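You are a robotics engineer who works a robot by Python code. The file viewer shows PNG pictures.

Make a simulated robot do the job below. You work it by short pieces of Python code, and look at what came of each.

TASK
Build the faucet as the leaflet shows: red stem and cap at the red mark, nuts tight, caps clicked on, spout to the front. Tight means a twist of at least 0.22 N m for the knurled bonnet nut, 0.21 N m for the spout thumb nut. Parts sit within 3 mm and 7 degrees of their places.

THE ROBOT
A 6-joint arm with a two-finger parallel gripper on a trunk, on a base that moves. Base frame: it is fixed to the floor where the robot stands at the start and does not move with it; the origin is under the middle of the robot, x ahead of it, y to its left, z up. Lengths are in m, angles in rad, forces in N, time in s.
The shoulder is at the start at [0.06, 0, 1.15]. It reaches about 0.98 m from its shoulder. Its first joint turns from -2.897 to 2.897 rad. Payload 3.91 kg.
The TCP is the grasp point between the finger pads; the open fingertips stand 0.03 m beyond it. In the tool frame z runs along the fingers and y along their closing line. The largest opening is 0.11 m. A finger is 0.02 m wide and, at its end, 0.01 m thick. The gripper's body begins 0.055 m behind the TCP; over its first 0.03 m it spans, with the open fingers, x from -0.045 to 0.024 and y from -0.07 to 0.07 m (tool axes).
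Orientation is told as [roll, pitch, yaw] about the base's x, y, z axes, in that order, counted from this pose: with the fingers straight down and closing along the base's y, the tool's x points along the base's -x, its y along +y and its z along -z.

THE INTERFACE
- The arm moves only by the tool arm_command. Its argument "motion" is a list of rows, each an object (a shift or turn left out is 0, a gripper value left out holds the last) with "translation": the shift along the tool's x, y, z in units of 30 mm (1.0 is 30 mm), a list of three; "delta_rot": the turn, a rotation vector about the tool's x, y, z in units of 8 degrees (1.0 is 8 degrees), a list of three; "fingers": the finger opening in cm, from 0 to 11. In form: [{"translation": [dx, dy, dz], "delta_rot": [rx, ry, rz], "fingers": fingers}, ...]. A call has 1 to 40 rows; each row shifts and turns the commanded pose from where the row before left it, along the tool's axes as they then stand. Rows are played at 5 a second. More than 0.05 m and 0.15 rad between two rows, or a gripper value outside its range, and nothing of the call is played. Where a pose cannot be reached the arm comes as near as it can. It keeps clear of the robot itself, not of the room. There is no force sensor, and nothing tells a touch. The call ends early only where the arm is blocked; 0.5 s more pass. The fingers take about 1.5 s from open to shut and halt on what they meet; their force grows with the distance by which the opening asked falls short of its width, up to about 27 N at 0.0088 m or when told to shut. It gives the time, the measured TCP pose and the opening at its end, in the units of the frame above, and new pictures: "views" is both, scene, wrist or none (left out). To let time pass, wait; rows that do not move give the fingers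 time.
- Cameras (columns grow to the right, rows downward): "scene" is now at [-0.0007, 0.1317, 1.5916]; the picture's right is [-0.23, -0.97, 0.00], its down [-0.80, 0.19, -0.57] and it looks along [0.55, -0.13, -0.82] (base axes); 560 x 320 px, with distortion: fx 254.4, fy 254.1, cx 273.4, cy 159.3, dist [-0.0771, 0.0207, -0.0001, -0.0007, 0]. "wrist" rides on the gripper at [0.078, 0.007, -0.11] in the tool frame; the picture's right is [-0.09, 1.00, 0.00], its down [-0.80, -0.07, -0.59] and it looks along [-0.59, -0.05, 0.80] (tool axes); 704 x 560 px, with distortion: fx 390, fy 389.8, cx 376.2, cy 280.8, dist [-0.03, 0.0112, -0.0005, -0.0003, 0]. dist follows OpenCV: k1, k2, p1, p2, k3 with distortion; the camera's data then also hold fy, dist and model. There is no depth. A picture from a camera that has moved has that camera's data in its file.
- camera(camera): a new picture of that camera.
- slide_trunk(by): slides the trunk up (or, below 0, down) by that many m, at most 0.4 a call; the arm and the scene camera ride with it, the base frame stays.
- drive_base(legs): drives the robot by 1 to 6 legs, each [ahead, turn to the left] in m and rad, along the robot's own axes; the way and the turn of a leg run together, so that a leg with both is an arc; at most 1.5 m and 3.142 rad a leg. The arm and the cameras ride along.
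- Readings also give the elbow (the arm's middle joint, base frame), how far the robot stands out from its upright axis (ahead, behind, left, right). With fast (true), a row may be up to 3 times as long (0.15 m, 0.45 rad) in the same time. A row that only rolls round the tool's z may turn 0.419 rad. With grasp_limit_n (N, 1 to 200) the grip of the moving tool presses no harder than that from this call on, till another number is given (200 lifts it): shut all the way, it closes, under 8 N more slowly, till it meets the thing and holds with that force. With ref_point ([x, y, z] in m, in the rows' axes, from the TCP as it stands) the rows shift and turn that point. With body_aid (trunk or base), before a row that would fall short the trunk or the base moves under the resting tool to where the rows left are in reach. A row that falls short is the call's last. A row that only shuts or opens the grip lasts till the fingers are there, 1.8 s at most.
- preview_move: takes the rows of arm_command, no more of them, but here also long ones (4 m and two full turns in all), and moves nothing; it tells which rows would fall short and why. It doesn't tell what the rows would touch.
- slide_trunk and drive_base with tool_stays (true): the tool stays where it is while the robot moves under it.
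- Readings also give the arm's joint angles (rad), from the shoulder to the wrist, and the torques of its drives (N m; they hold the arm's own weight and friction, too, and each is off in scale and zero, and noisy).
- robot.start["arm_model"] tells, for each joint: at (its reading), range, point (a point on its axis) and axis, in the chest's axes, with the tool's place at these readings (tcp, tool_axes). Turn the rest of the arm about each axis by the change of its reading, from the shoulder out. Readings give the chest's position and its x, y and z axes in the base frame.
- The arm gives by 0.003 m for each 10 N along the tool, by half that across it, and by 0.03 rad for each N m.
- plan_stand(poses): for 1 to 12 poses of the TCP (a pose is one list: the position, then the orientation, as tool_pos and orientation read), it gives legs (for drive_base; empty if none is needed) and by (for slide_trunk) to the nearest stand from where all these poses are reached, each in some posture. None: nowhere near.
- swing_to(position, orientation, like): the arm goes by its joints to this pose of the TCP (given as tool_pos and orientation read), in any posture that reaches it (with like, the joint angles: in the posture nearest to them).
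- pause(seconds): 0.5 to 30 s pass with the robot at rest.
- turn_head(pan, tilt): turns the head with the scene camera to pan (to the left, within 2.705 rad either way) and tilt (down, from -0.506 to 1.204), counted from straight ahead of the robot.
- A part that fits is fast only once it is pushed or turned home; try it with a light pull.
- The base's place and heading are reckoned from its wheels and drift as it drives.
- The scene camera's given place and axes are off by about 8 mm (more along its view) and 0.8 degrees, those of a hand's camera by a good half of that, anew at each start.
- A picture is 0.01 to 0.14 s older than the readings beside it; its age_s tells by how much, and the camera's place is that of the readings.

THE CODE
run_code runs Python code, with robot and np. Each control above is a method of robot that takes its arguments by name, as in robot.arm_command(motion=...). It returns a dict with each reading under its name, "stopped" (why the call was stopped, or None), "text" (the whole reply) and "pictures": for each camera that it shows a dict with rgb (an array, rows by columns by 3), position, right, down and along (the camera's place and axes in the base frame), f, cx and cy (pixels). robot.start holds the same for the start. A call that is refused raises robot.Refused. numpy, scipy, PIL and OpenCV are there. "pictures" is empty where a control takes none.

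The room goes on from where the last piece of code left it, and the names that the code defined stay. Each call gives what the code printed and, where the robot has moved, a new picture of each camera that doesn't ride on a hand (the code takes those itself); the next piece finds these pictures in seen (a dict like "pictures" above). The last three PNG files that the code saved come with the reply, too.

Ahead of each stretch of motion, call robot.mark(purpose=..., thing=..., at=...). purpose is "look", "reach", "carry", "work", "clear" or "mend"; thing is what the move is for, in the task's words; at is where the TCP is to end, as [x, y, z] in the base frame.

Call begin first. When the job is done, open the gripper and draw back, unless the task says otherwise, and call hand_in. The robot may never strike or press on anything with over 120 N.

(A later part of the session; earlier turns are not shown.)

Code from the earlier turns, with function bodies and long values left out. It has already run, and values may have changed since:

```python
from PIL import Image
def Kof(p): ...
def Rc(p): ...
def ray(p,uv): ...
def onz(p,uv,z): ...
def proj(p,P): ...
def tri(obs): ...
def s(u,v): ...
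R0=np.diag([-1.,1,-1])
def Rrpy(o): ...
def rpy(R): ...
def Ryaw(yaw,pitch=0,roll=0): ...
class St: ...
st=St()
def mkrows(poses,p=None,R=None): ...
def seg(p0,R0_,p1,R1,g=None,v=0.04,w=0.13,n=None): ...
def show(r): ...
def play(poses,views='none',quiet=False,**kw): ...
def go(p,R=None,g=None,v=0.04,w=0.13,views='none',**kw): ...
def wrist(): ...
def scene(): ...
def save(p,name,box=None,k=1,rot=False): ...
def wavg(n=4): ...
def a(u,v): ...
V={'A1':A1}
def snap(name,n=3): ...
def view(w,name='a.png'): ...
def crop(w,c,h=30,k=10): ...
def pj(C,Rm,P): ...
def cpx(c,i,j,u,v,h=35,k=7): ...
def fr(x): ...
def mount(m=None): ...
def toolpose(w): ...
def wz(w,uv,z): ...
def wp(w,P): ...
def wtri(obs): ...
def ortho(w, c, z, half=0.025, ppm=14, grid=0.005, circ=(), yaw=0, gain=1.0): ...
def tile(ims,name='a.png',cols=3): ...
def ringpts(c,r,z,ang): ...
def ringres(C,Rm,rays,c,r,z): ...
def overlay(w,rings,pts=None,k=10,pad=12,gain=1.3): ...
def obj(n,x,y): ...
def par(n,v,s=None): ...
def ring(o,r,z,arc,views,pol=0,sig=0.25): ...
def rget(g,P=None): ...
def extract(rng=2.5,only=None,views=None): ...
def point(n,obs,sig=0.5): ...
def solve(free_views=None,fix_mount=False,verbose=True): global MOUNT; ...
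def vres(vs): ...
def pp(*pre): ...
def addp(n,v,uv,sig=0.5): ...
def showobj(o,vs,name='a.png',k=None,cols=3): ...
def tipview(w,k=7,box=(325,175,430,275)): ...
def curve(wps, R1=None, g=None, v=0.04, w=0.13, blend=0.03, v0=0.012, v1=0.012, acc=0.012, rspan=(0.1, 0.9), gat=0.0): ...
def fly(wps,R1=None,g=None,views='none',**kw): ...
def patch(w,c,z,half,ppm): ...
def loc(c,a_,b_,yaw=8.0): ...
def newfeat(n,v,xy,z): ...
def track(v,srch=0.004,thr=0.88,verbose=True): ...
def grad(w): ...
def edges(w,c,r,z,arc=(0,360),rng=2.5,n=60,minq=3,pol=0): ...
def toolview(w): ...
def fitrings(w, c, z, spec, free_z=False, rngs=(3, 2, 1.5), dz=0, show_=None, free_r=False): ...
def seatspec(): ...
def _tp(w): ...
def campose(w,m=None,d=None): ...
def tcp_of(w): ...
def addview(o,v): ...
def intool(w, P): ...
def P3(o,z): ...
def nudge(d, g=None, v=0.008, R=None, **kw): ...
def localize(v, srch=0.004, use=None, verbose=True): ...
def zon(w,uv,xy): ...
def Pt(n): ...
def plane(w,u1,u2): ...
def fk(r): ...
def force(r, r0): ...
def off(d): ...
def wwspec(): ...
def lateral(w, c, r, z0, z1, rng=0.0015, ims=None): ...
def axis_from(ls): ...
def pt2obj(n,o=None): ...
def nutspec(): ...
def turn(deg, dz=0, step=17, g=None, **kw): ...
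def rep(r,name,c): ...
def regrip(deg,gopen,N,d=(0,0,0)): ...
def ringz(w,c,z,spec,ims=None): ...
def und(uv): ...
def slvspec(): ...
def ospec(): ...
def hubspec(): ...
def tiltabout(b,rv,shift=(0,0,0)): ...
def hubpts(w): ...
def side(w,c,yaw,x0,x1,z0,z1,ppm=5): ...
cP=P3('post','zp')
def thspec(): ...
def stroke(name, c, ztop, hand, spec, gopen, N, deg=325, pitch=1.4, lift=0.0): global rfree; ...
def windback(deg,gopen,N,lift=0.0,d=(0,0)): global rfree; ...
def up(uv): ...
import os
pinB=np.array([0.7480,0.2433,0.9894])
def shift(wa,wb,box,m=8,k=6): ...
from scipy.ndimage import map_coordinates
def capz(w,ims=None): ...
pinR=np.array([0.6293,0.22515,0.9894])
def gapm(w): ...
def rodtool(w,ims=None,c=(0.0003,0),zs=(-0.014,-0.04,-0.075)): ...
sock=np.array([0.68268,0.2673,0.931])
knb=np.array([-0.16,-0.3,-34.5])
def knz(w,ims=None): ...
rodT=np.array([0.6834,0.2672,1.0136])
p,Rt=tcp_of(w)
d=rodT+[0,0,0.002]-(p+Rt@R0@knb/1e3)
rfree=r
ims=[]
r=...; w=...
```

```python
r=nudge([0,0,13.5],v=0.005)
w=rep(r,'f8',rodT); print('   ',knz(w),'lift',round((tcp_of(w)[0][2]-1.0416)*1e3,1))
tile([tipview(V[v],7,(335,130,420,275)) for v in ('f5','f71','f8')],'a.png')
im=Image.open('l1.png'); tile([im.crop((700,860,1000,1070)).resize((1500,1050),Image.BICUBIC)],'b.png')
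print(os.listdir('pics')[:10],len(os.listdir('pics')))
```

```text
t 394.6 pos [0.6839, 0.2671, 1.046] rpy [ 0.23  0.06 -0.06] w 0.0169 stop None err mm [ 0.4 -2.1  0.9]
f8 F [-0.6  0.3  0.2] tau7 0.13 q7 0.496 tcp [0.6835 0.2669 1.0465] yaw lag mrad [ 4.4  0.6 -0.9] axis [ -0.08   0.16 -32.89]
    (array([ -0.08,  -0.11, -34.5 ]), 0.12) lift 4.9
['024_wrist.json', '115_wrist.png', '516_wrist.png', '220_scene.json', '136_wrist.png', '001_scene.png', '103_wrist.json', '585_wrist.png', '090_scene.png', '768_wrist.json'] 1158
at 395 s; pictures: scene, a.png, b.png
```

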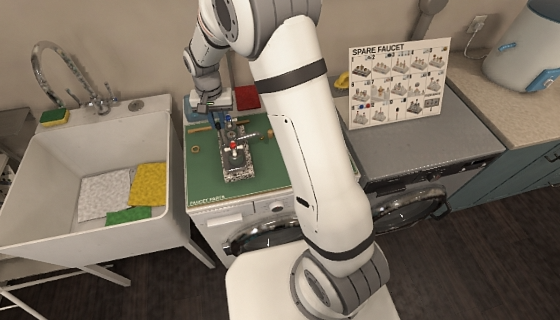

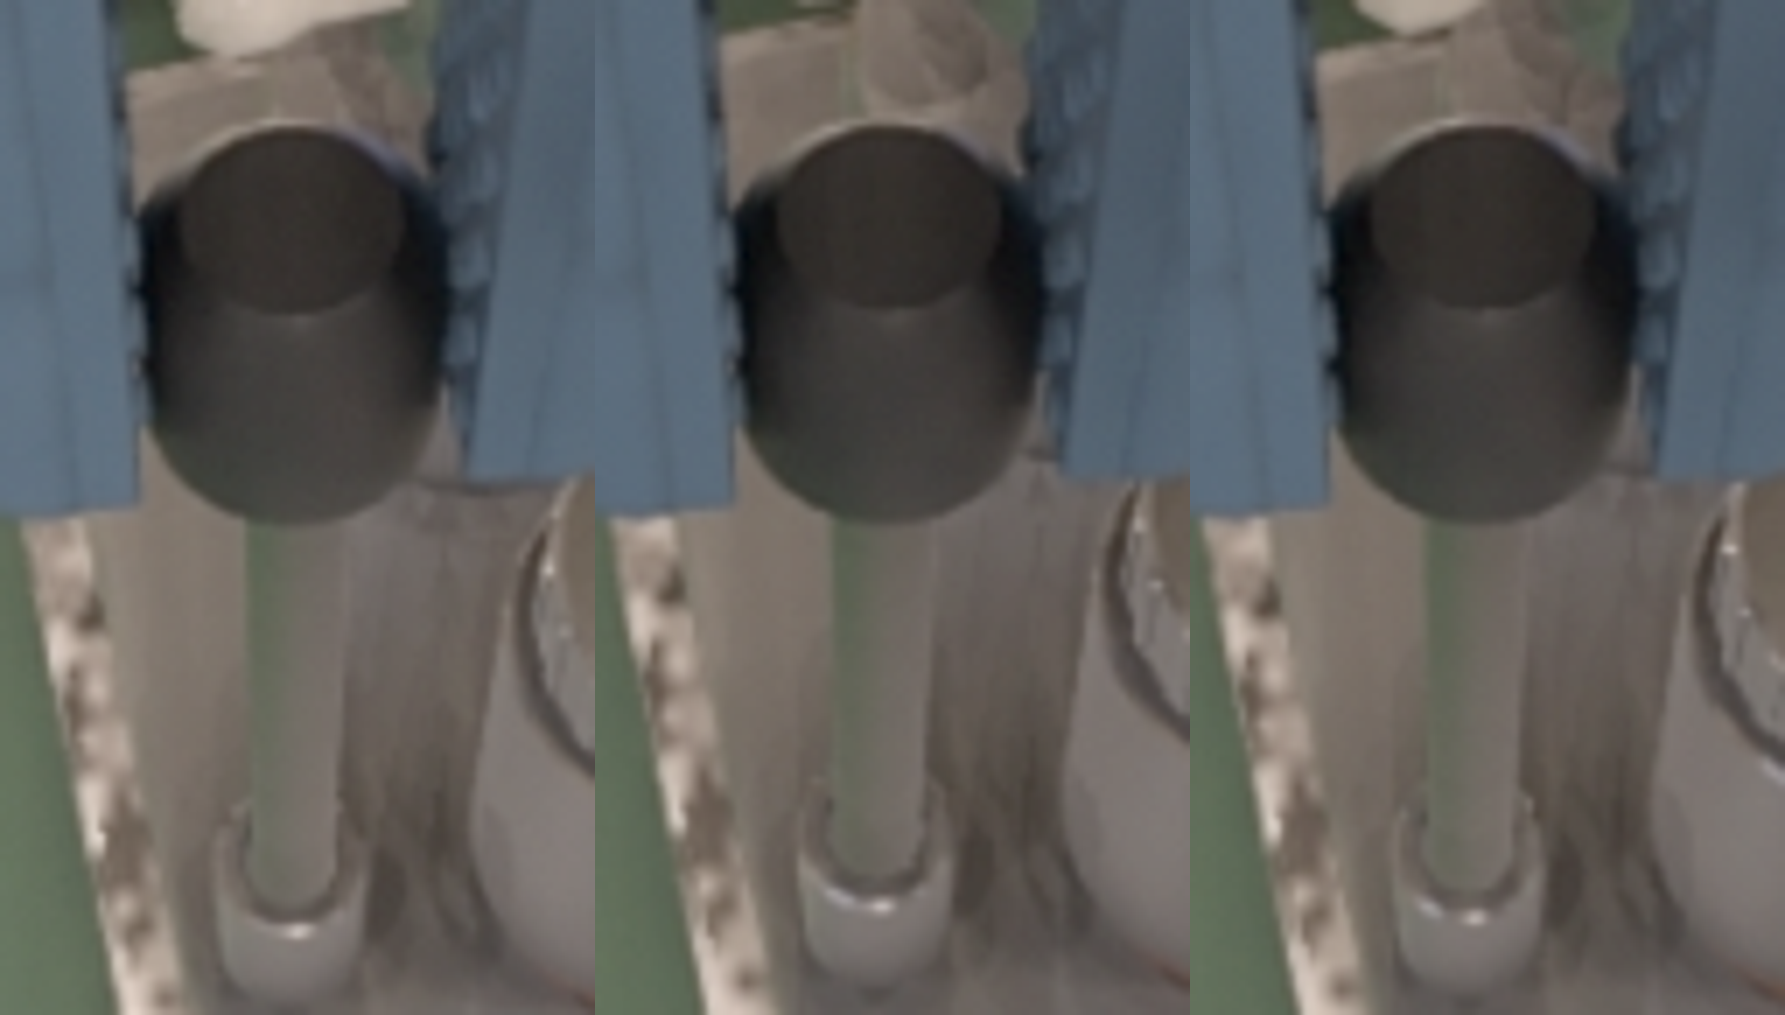

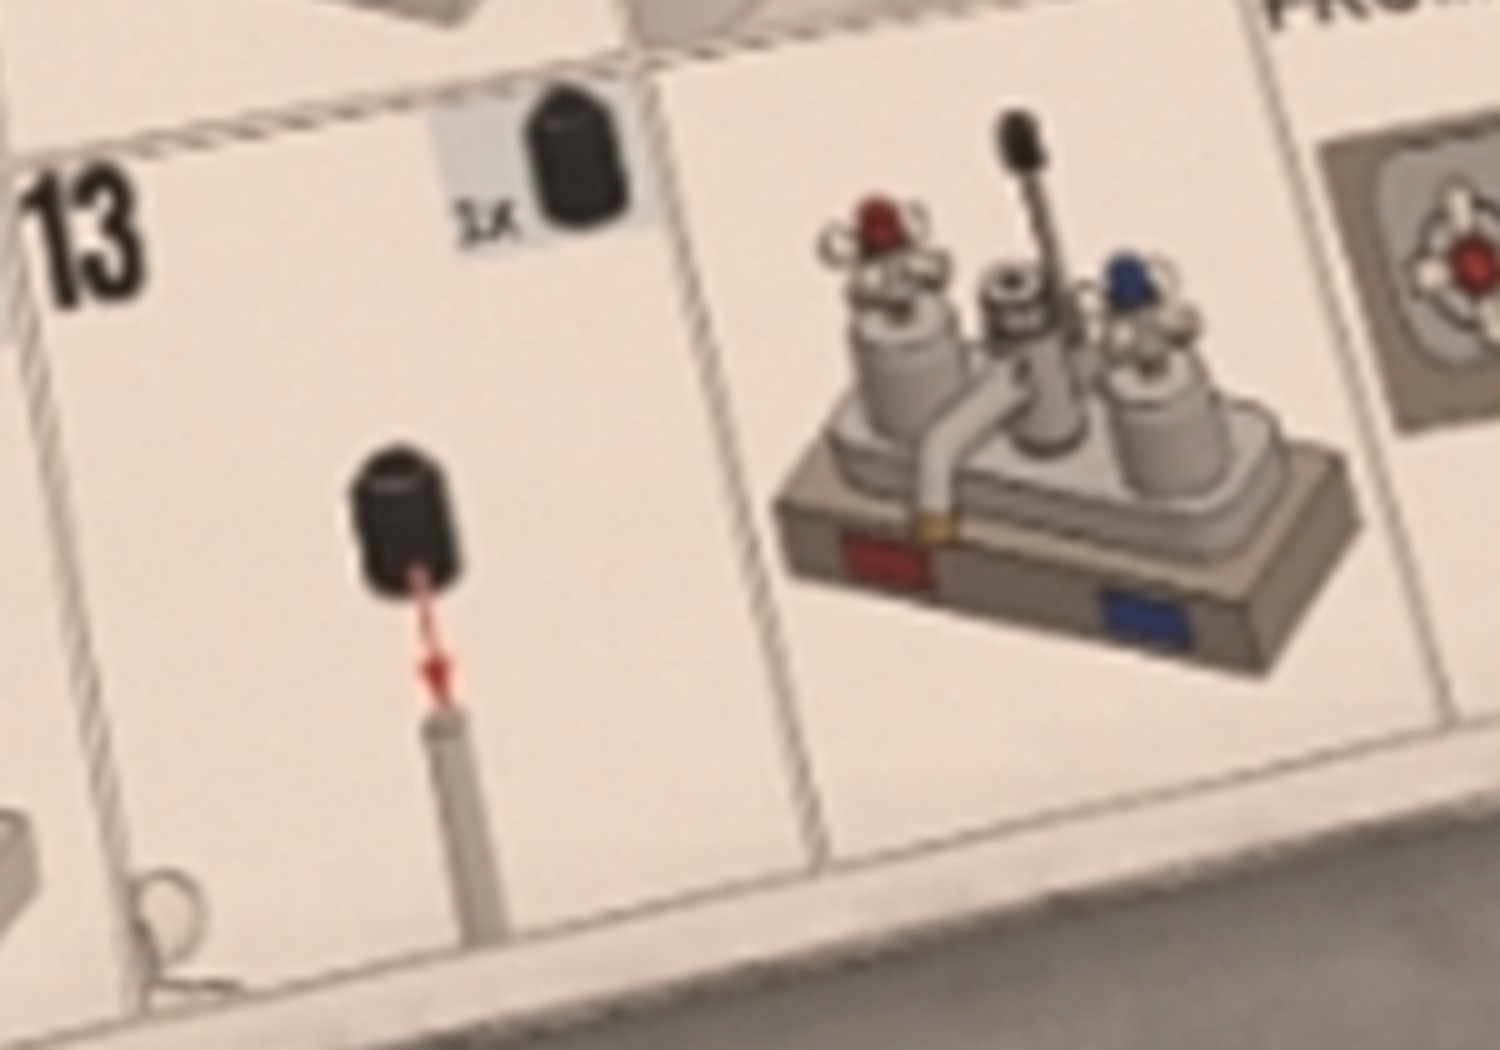

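```python
def latprof(w,z0,z1,half=0.010):
    t=toolview(w); y=np.arange(-half,half,0.00002); zz=np.linspace(z0,z1,15); Y,Z=np.meshgrid(y,zz)
    uv=wp(t,np.c_[np.zeros(Y.size),Y.ravel(),Z.ravel()])
    return y,np.stack([map_coordinates(w['rgb'][...,k].astype(float),[uv[:,1],uv[:,0]],order=3).reshape(Y.shape).mean(0) for k in range(3)],-1)
def latshift(wa,wb,z0,z1,lim):
    y,A=latprof(wa,z0,z1); _,B=latprof(wb,z0,z1); m=np.abs(y+0.0002)<lim; idx=np.where(m)[0]; best=[]
    GA,GB=np.gradient(A,axis=0),np.gradient(B,axis=0)
    for s in range(-70,71):
        a_,b_=GA[idx].ravel(),GB[idx+s].ravel(); best.append(a_@b_/np.linalg.norm(a_)/np.linalg.norm(b_))
    k=int(np.argmax(best)); return round((k-70)*0.02,2),round(best[k],2)
for v in ['f5','f6','f70','f71','f8']:
    print(v,[latshift(V['f71'],V[v],z0,z1,0.0042) for z0,z1 in [(-0.058,-0.066),(-0.072,-0.082),(-0.086,-0.094)]],'socket in tool',intool(V[v],sock),'knob',knz(V[v])[0])
tile([tipview(V[v],14,(360,130,402,175)) for v in ('f6','f71','f8')],'a.png')
sc=robot.camera(camera='scene')['pictures']['scene']
Image.fromarray(sc['rgb']).crop((185,80,265,180)).resize((960,1200),Image.BICUBIC).save('s.png')
```

```text
f5 [(-0.6, np.float64(0.96)), (-0.62, np.float64(0.89)), (-0.88, np.float64(0.92))] socket in tool [  -0.55   -1.38 -120.02] knob [ -0.17  -0.26 -34.5 ]
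f6 [(0.26, np.float64(0.96)), (0.04, np.float64(0.98)), (0.04, np.float64(0.98))] socket in tool [  -0.97   -0.32 -111.5 ] knob [ -0.17  -0.26 -34.5 ]
f70 [(-0.02, np.float64(0.99)), (-0.02, np.float64(0.99)), (-0.02, np.float64(1.0))] socket in tool [  -0.74   -0.37 -110.58] knob [ -0.13  -0.22 -34.5 ]
f71 [(0.0, np.float64(1.0)), (0.0, np.float64(1.0)), (0.0, np.float64(1.0))] socket in tool [  -1.16   -0.29 -110.57] knob [ -0.08  -0.2  -34.5 ]
f8 [(0.2, np.float64(0.95)), (0.1, np.float64(0.98)), (0.06, np.float64(0.98))] socket in tool [  -0.76   -0.1  -115.49] knob [ -0.08  -0.11 -34.5 ]
at 395 s; pictures: a.png, s.png
```

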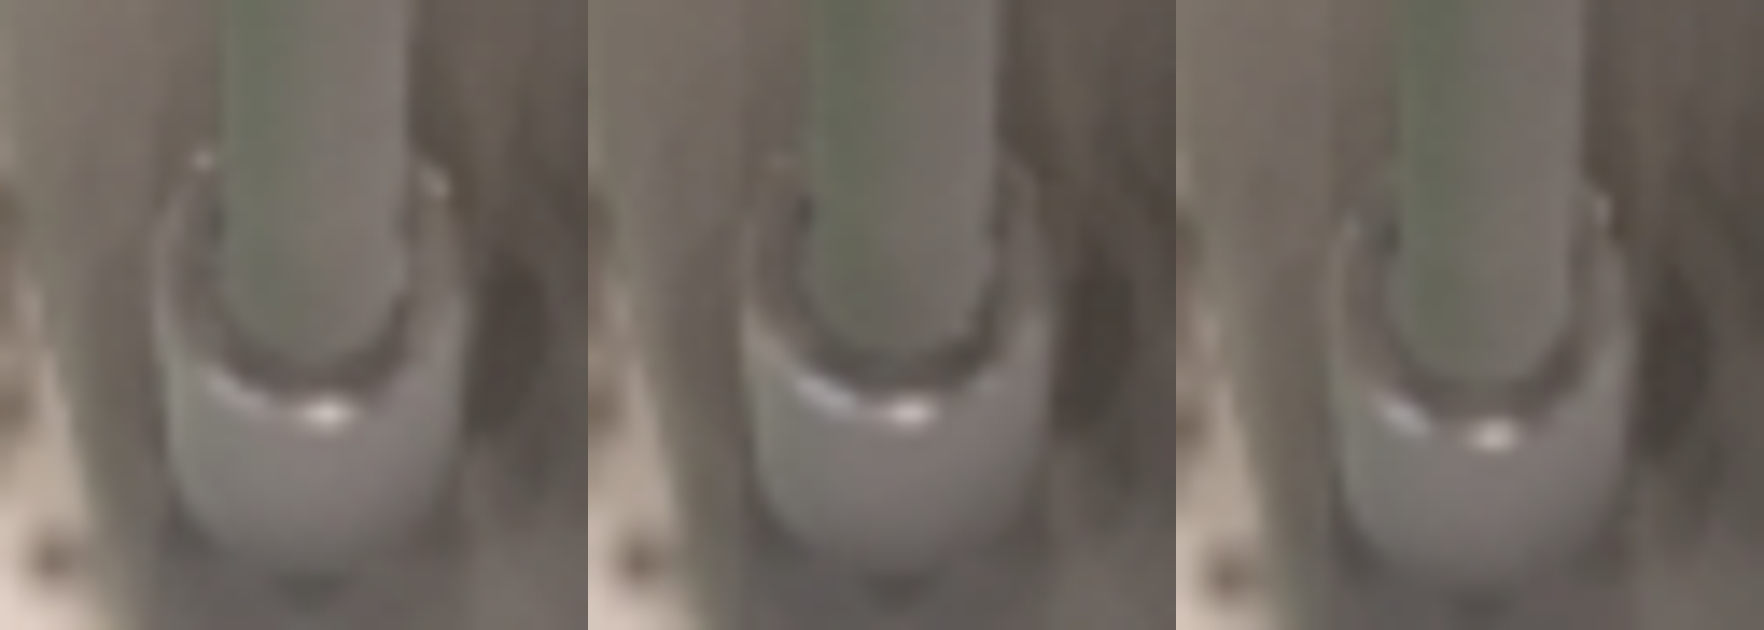

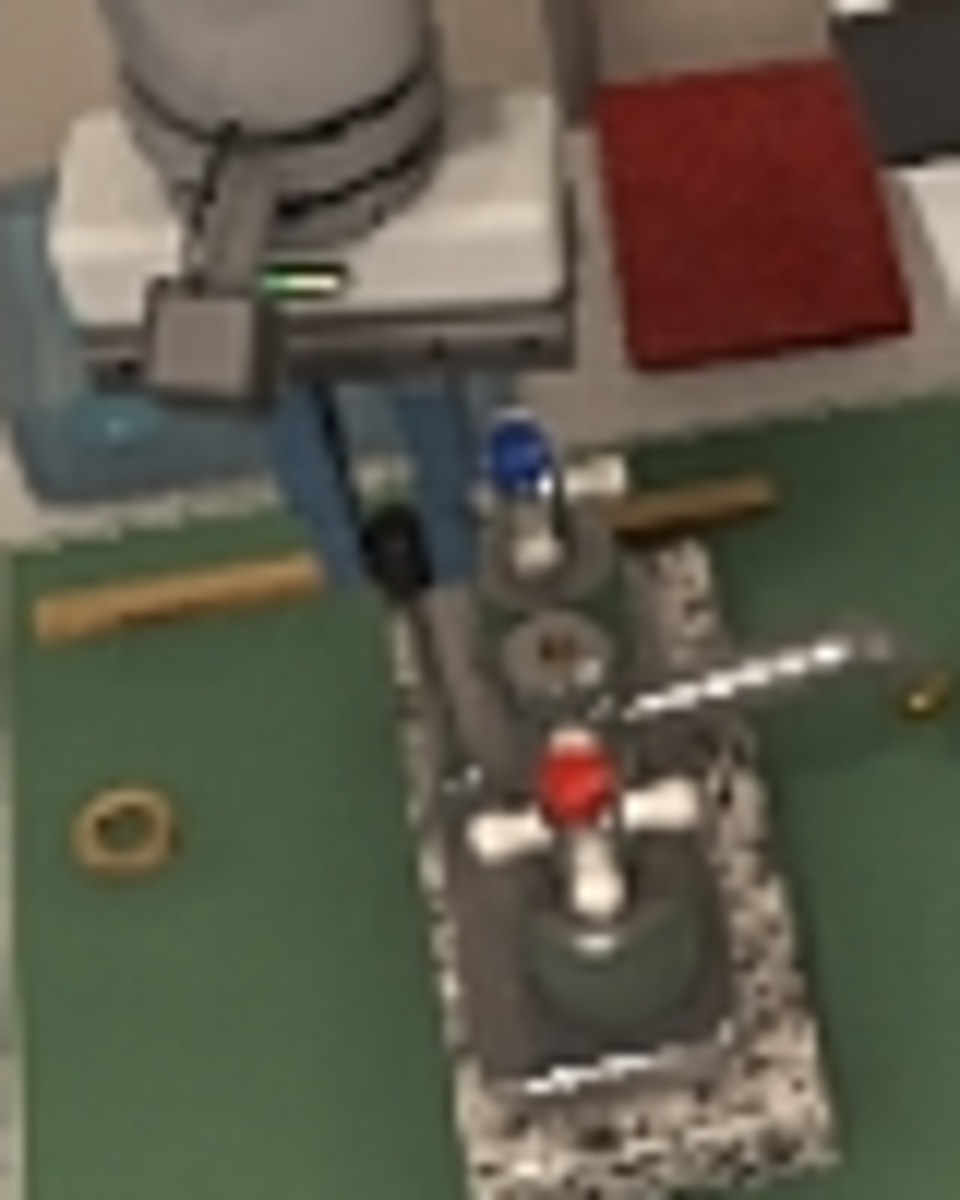

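```python
r=play([(st.p+off([0,0,3]),st.R,None),(st.p+off([0,0.9,6]),st.R,None)])
w=rep(r,'f9',rodT); print('   ',knz(w),'lift',round((tcp_of(w)[0][2]-1.0416)*1e3,1))
for v in ['f8','f9']:
    print(v,[latshift(V['f71'],V[v],z0,z1,0.0042) for z0,z1 in [(-0.058,-0.066),(-0.072,-0.082),(-0.086,-0.094)]],'socket in tool',intool(V[v],sock),'knob',knz(V[v])[0])
tile([tipview(V[v],9,(350,125,412,265)) for v in ('f71','f8','f9')],'a.png')
```

```text
t 395.4 pos [0.6839, 0.268, 1.0518] rpy [ 0.11  0.06 -0.06] w 0.0169 stop None err mm [ 0.4 -2.1  0.7]
f9 F [ 0.2  0.3 -0.8] tau7 0.04 q7 0.499 tcp [0.6836 0.2681 1.0526] yaw lag mrad [ 1.3 -0.  -0.4] axis [ -0.2   -0.97 -38.98]
    (array([ -0.07,  -0.1 , -34.5 ]), 0.16) lift 11.0
f8 [(0.2, np.float64(0.95)), (0.1, np.float64(0.98)), (0.06, np.float64(0.98))] socket in tool [  -0.76   -0.1  -115.49] knob [ -0.08  -0.11 -34.5 ]
f9 [(0.04, np.float64(0.98)), (0.0, np.float64(0.86)), (-0.1, np.float64(0.95))] socket in tool [  -0.92   -0.98 -121.58] knob [ -0.07  -0.1  -34.5 ]
at 395 s; pictures: scene, a.png
```

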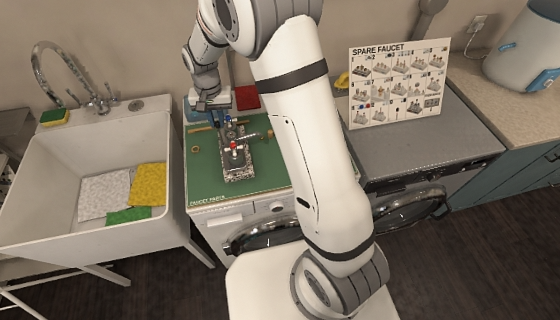

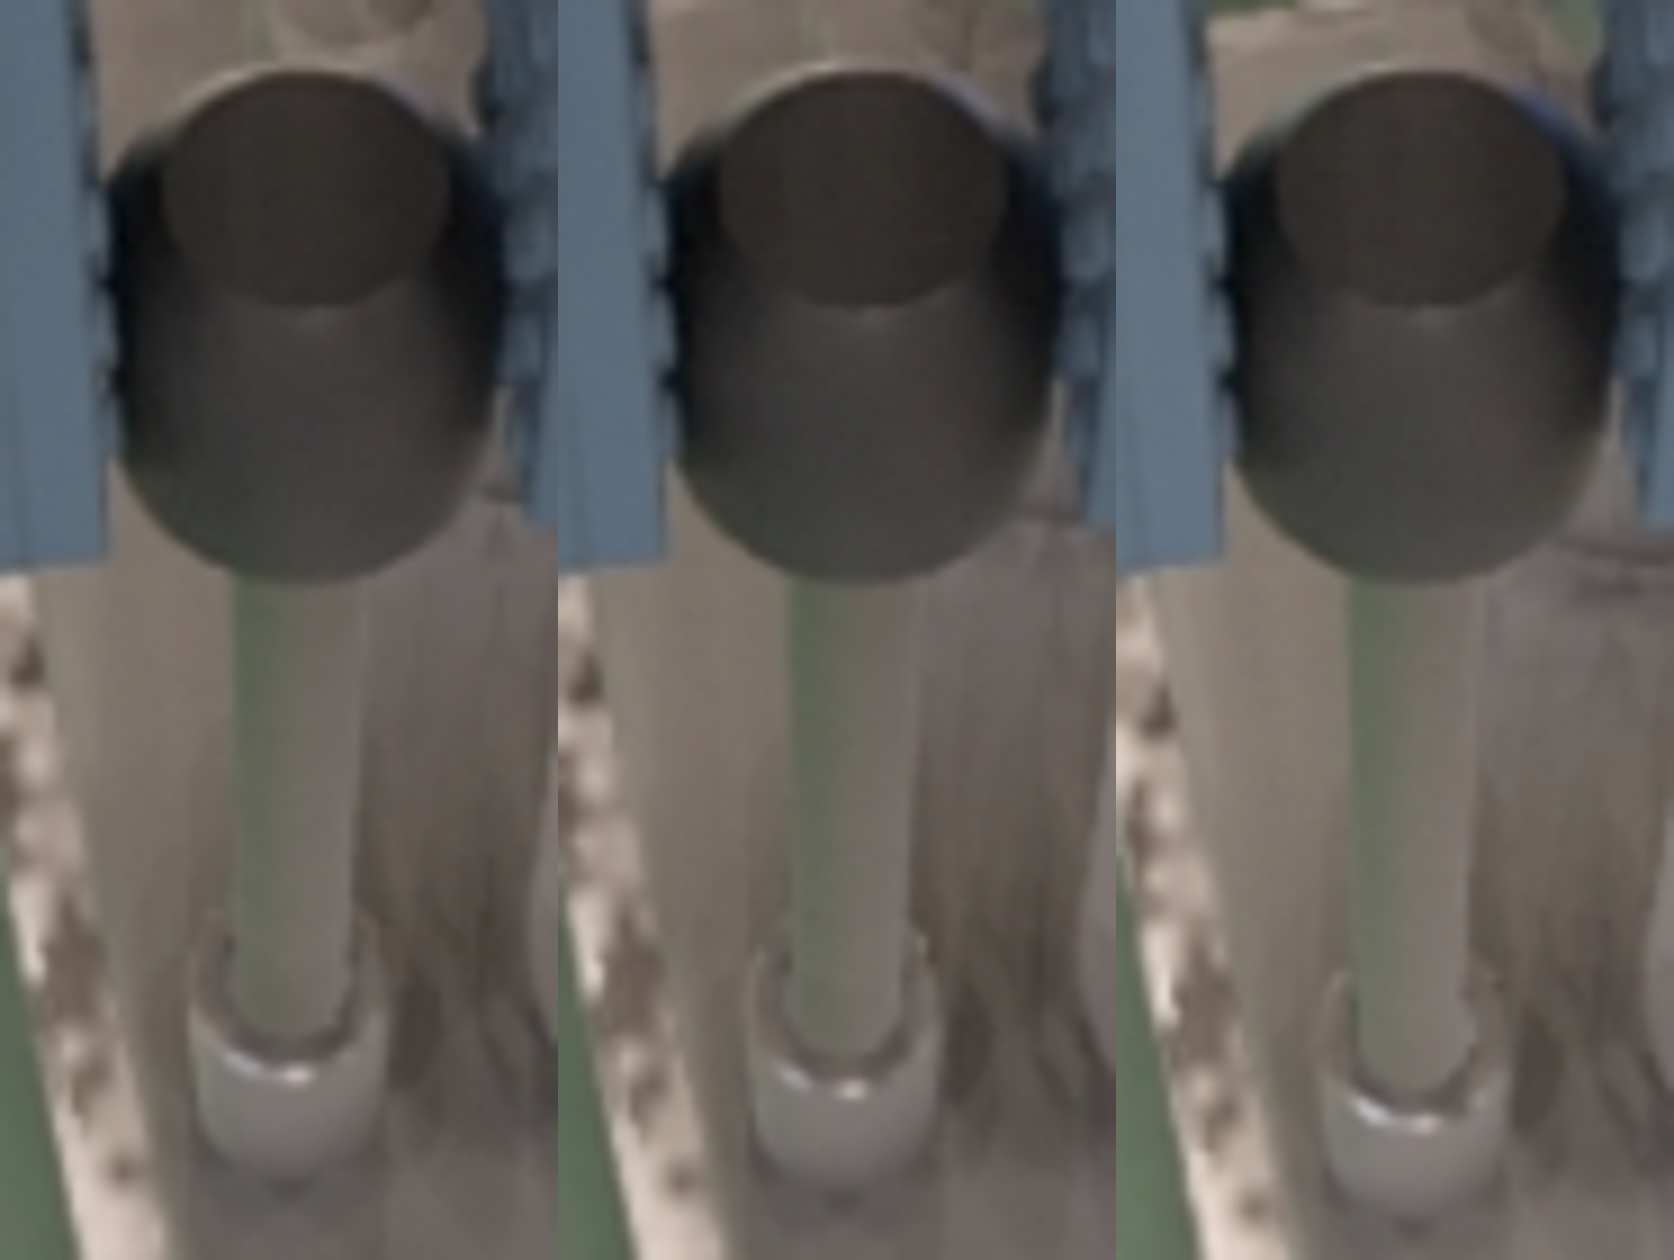

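```python
r=play([(st.p+off([-0.2,-0.85,z]),st.R,None) for z in (-3,-7,-10.5,-13.5)])
w=rep(r,'fa',rodT); print('   ',knz(w),'lift',round((tcp_of(w)[0][2]-1.0416)*1e3,1),'socket in tool',intool(w,sock))
print([latshift(V['f71'],w,z0,z1,0.0042) for z0,z1 in [(-0.058,-0.066),(-0.072,-0.082),(-0.086,-0.094)]])
```

```text
t 396.3 pos [0.683, 0.2668, 1.0421] rpy [ 0.23  0.06 -0.06] w 0.0169 stop None err mm [-0.3 -2.4  4.5]
fa F [ 0.5  0.3 -6.6] tau7 0.1 q7 0.496 tcp [0.6833 0.2672 1.0413] yaw lag mrad [4.8 0.5 0.4] axis [  0.09  -0.1  -27.75]
    (array([ -0.08,  -0.13, -34.5 ]), 0.12) lift -0.3 socket in tool [  -0.6    -0.4  -110.35]
[(0.08, np.float64(0.99)), (0.02, np.float64(0.99)), (0.0, np.float64(0.99))]
at 396 s; pictures: scene
```

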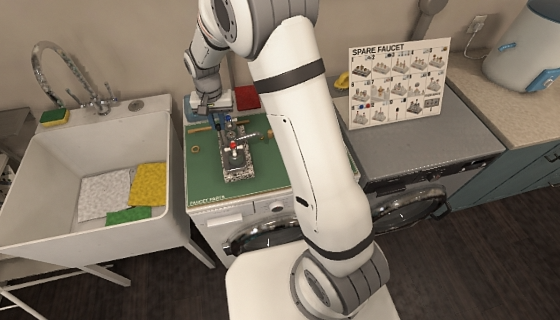

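```python
robot.mark(purpose='clear',thing='knob',at=[0.70,0.24,1.15])
play([(st.p+[0,0,0.0027],st.R,None)],quiet=True)
r=play([(st.p,st.R,3.6)],quiet=True)
w=snap('fb',3); localize('fb',verbose=False)
for z0,z1 in [(0.94,0.95),(0.975,0.985)]:
    l=lateral(w,sock,0.0035,z0,z1,rng=0.0015); print(z0,round(l[2]*1e3,2),round(l[3]*1e3,2))
print(knz(w))
r=fly([[st.p[0],st.p[1],1.11],[0.70,0.235,1.155]],g=8,gat=0.3,v=0.03,blend=0.03,v0=0.008,v1=0.008,acc=0.008)
w=snap('g1',4); localize('g1'); view(w,'a.png')
sc=robot.camera(camera='scene')['pictures']['scene']
Image.fromarray(sc['rgb']).crop((170,70,370,210)).resize((1400,980),Image.BICUBIC).save('s.png')
```

```text
0.94 3.55 0.35
0.975 3.5 0.3
(array([ -0.81,   0.08, -34.5 ]), 0.12)
t 399.3 pos [0.6995, 0.2315, 1.1578] rpy [ 0.29 -0.06 -0.06] w 0.0801 stop None err mm [-0.5 -3.5  2.8]
g1 patches 10 rms 0.96 | g1 fit-cam [0.5 0.2 0.7] [ 0.4 -1.  -1.3] fit-read [ 0.4  1.  -0.8] fit-cmd [-0.1 -2.5  2. ] [ 6.7 -1.3 -0.1]
at 399 s; pictures: scene, a.png, s.png
```

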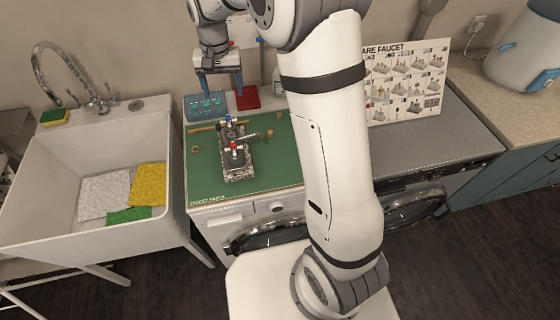

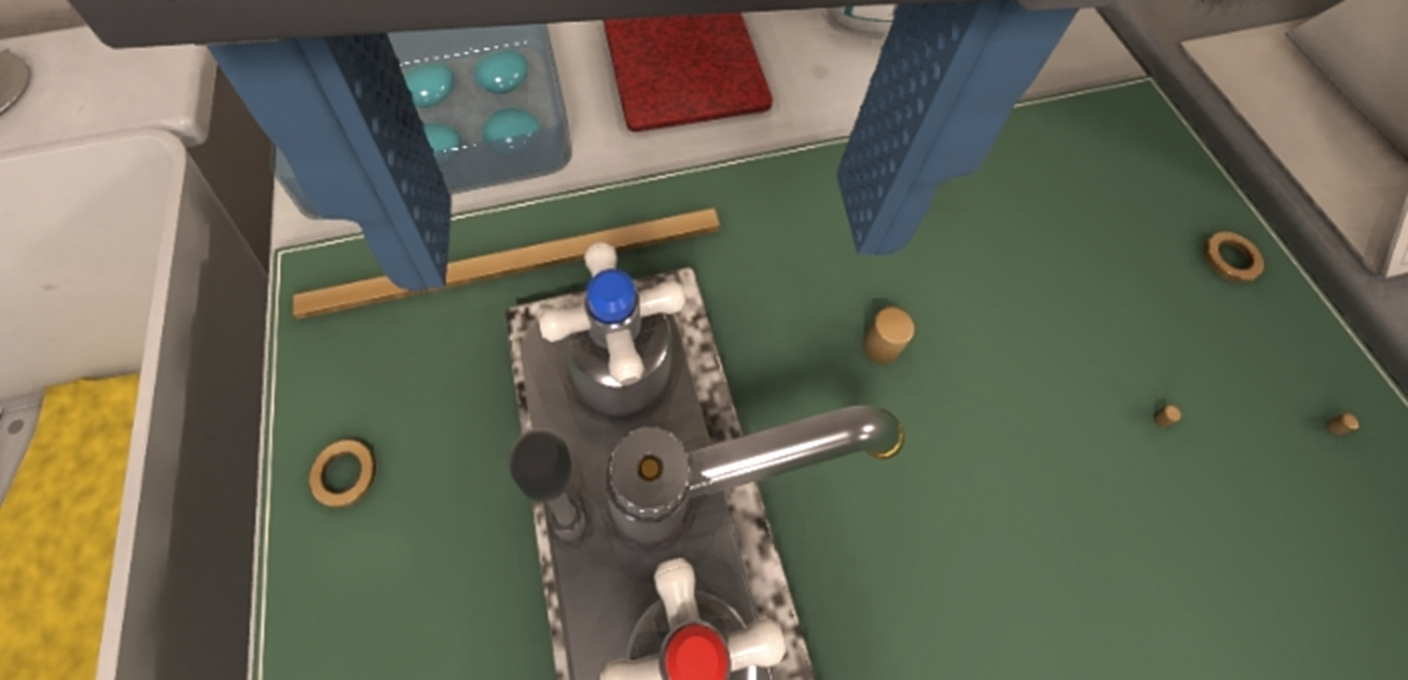

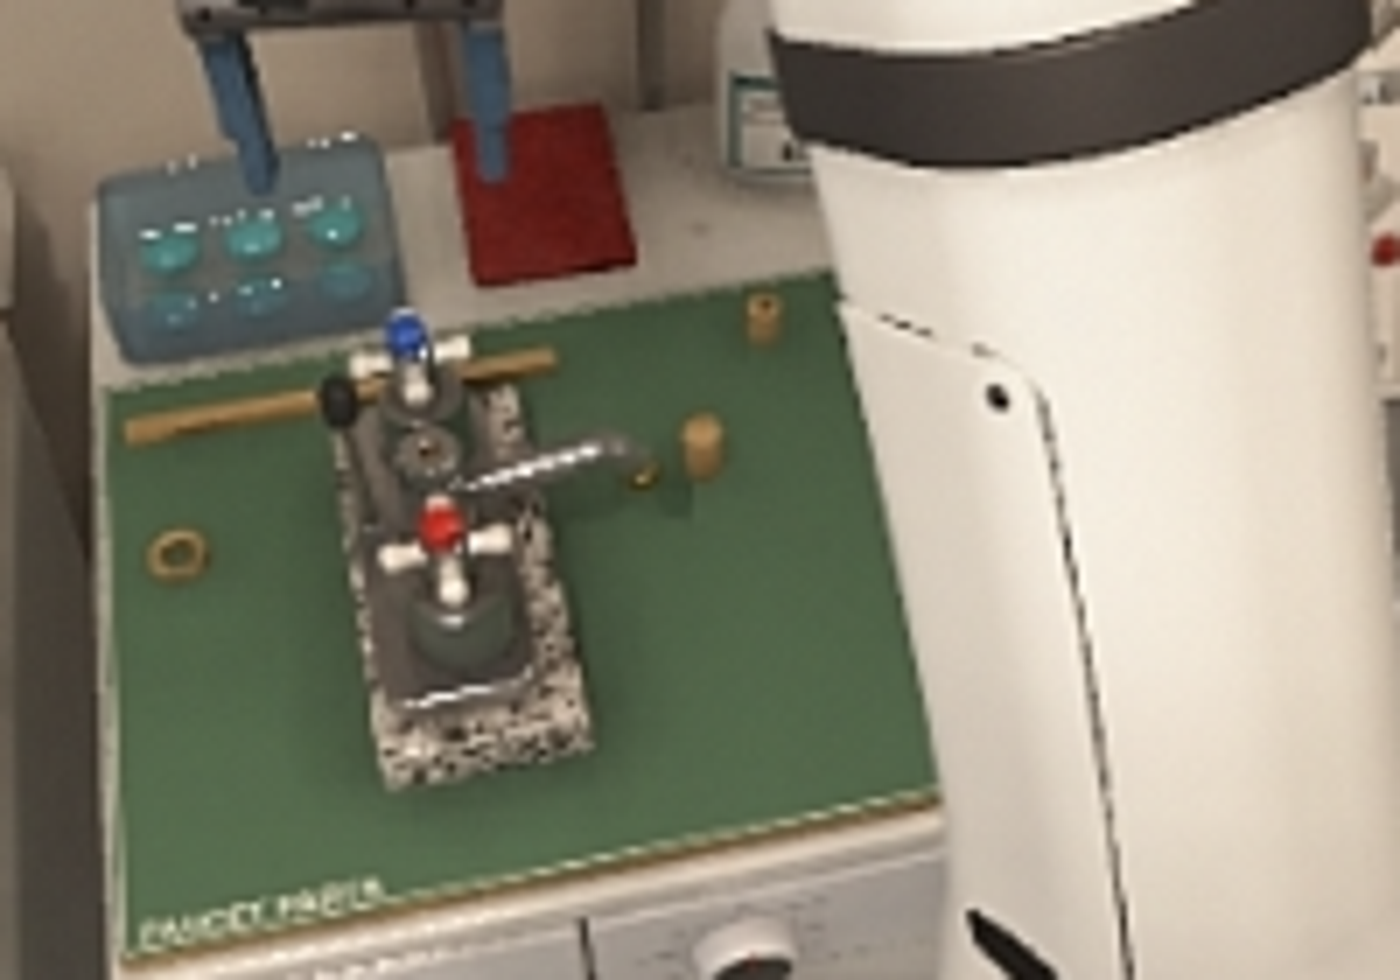

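```python
w=V['g1']; ims=[]
zk=1.0136-0.0065
print('knob top',fitrings(w,[0.6828,0.2673],zk+0.0193,[(0.006,0,(0,360),0)],rngs=(2.5,1.5,1),show_=ims),'shoulder',fitrings(w,[0.6828,0.2673],zk+0.016,[(0.009,0,(100,260),0)],rngs=(2.5,1.5,1),show_=ims),'socket',sock)
for nm,c,vs in [('blue',pinB,['e4','e70','e8','g1','d5']),('red',pinR,['e4','e70','e8','f4'])]:
    print(nm,[ringz(V[v],c,0.9948,[(0.006,0,(0,360),0)]) for v in vs])
tile(ims,'b.png')
# top views in the block's axes
A=ortho(w,cP+[0.007,-0.045,0],0.954,0.075,6,grid=0.015,yaw=8.8)
B=ortho(w,pinB,0.977,0.04,11,grid=0.01,yaw=8.8)
tile([A,B],'a.png',2)
tile([ortho(V['f4'],pinR,0.977,0.04,9,grid=0.01,yaw=8.8),ortho(V['e4'],pinR,0.977,0.04,9,grid=0.01,yaw=8.8)],'c.png',2)
```

```text
knob top (array([0.6835, 0.2673, 1.0264]), 0.47, 32) shoulder (array([0.681 , 0.2668, 1.0231]), 0.29, 29) socket [0.6827 0.2673 0.931 ]
blue [(np.float64(995.06), 0.4), (np.float64(995.0), 0.18), (np.float64(995.02), 0.29), (np.float64(998.35), 0.91), (np.float64(995.4), 0.51)]
red [(np.float64(995.63), 0.63), (np.float64(995.49), 0.51), (np.float64(995.42), 0.41), (np.float64(995.91), 0.12)]
at 399 s; pictures: b.png, a.png, c.png
```

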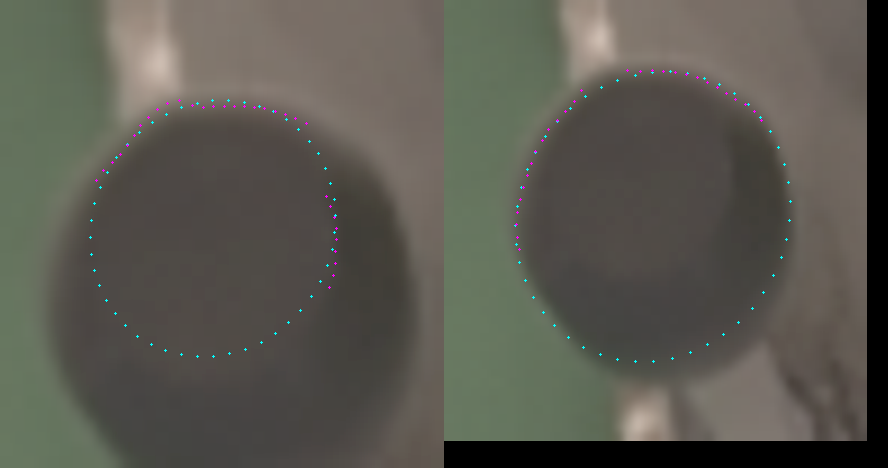

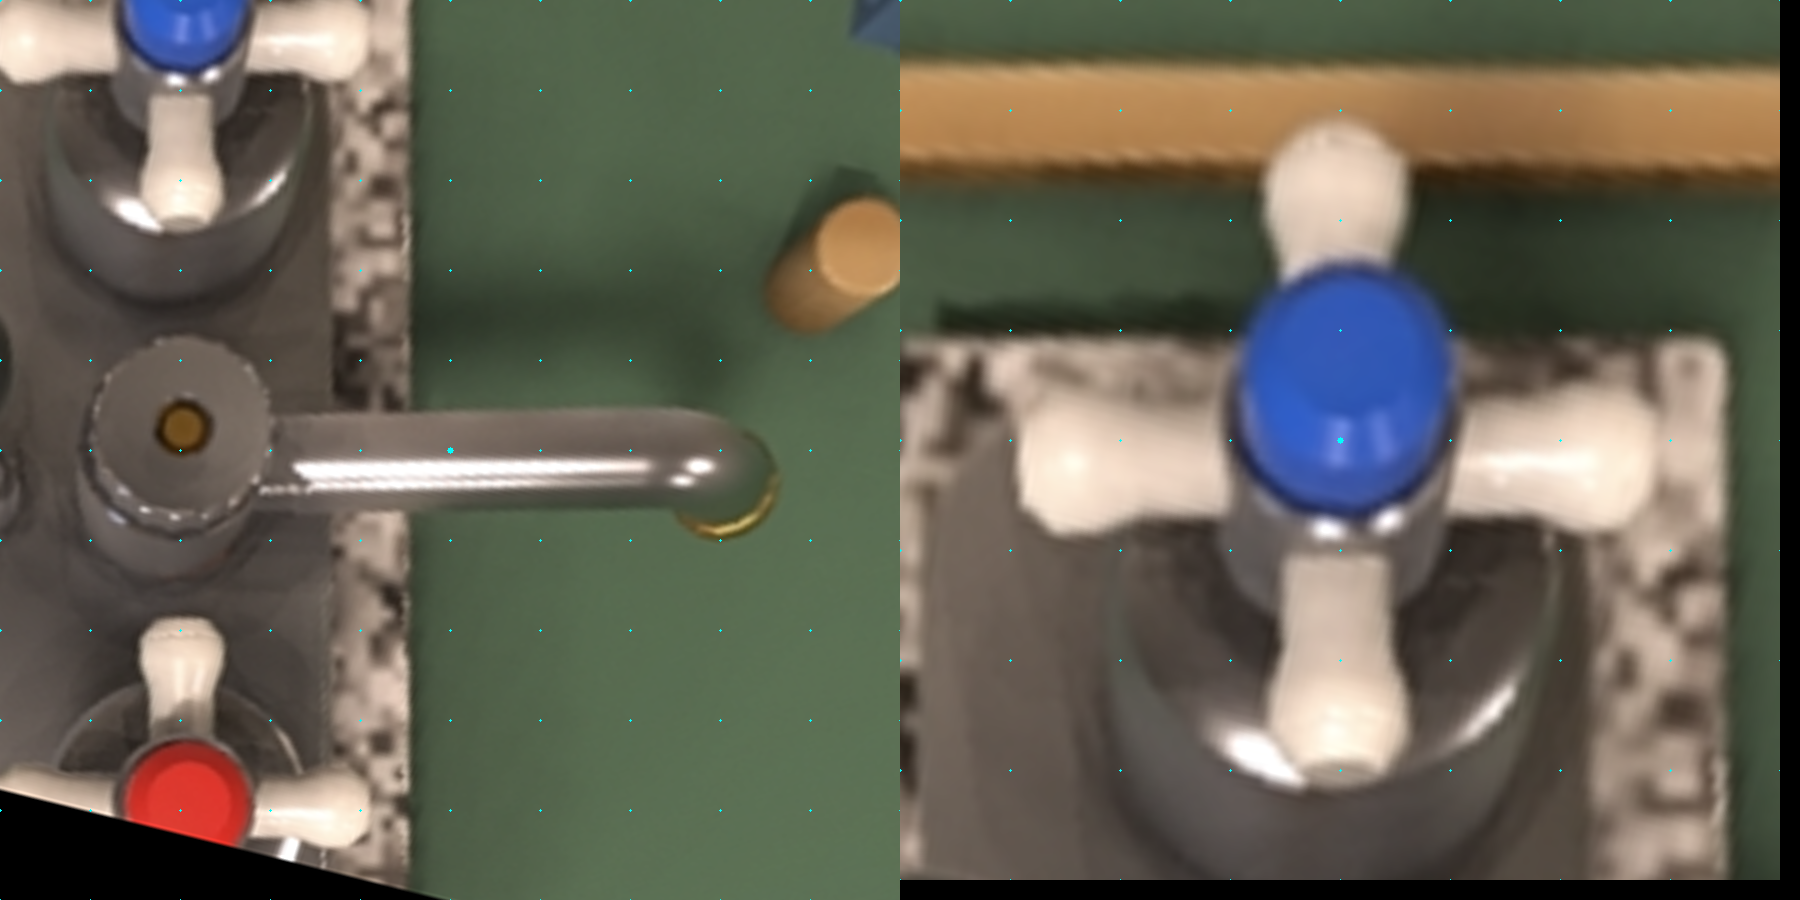

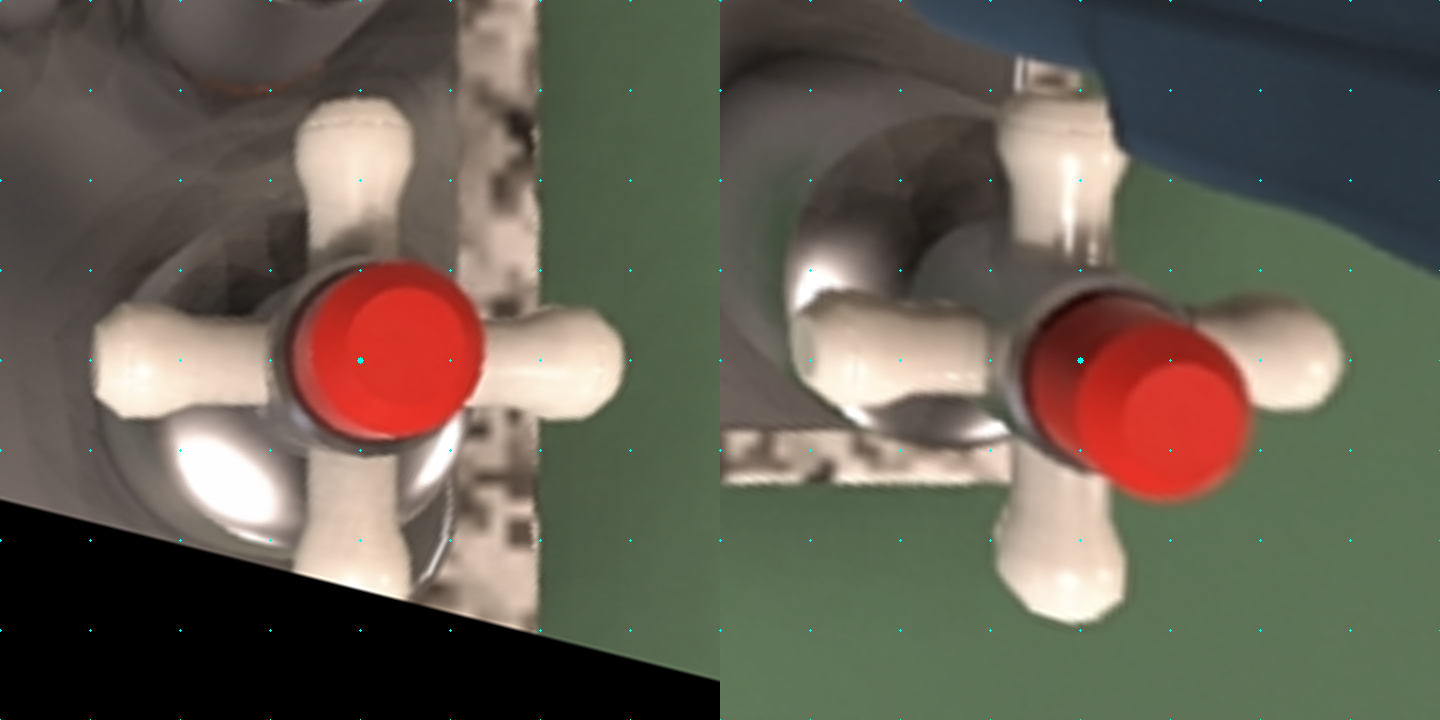

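Request:
hand_in()

```text
Handed in.
```

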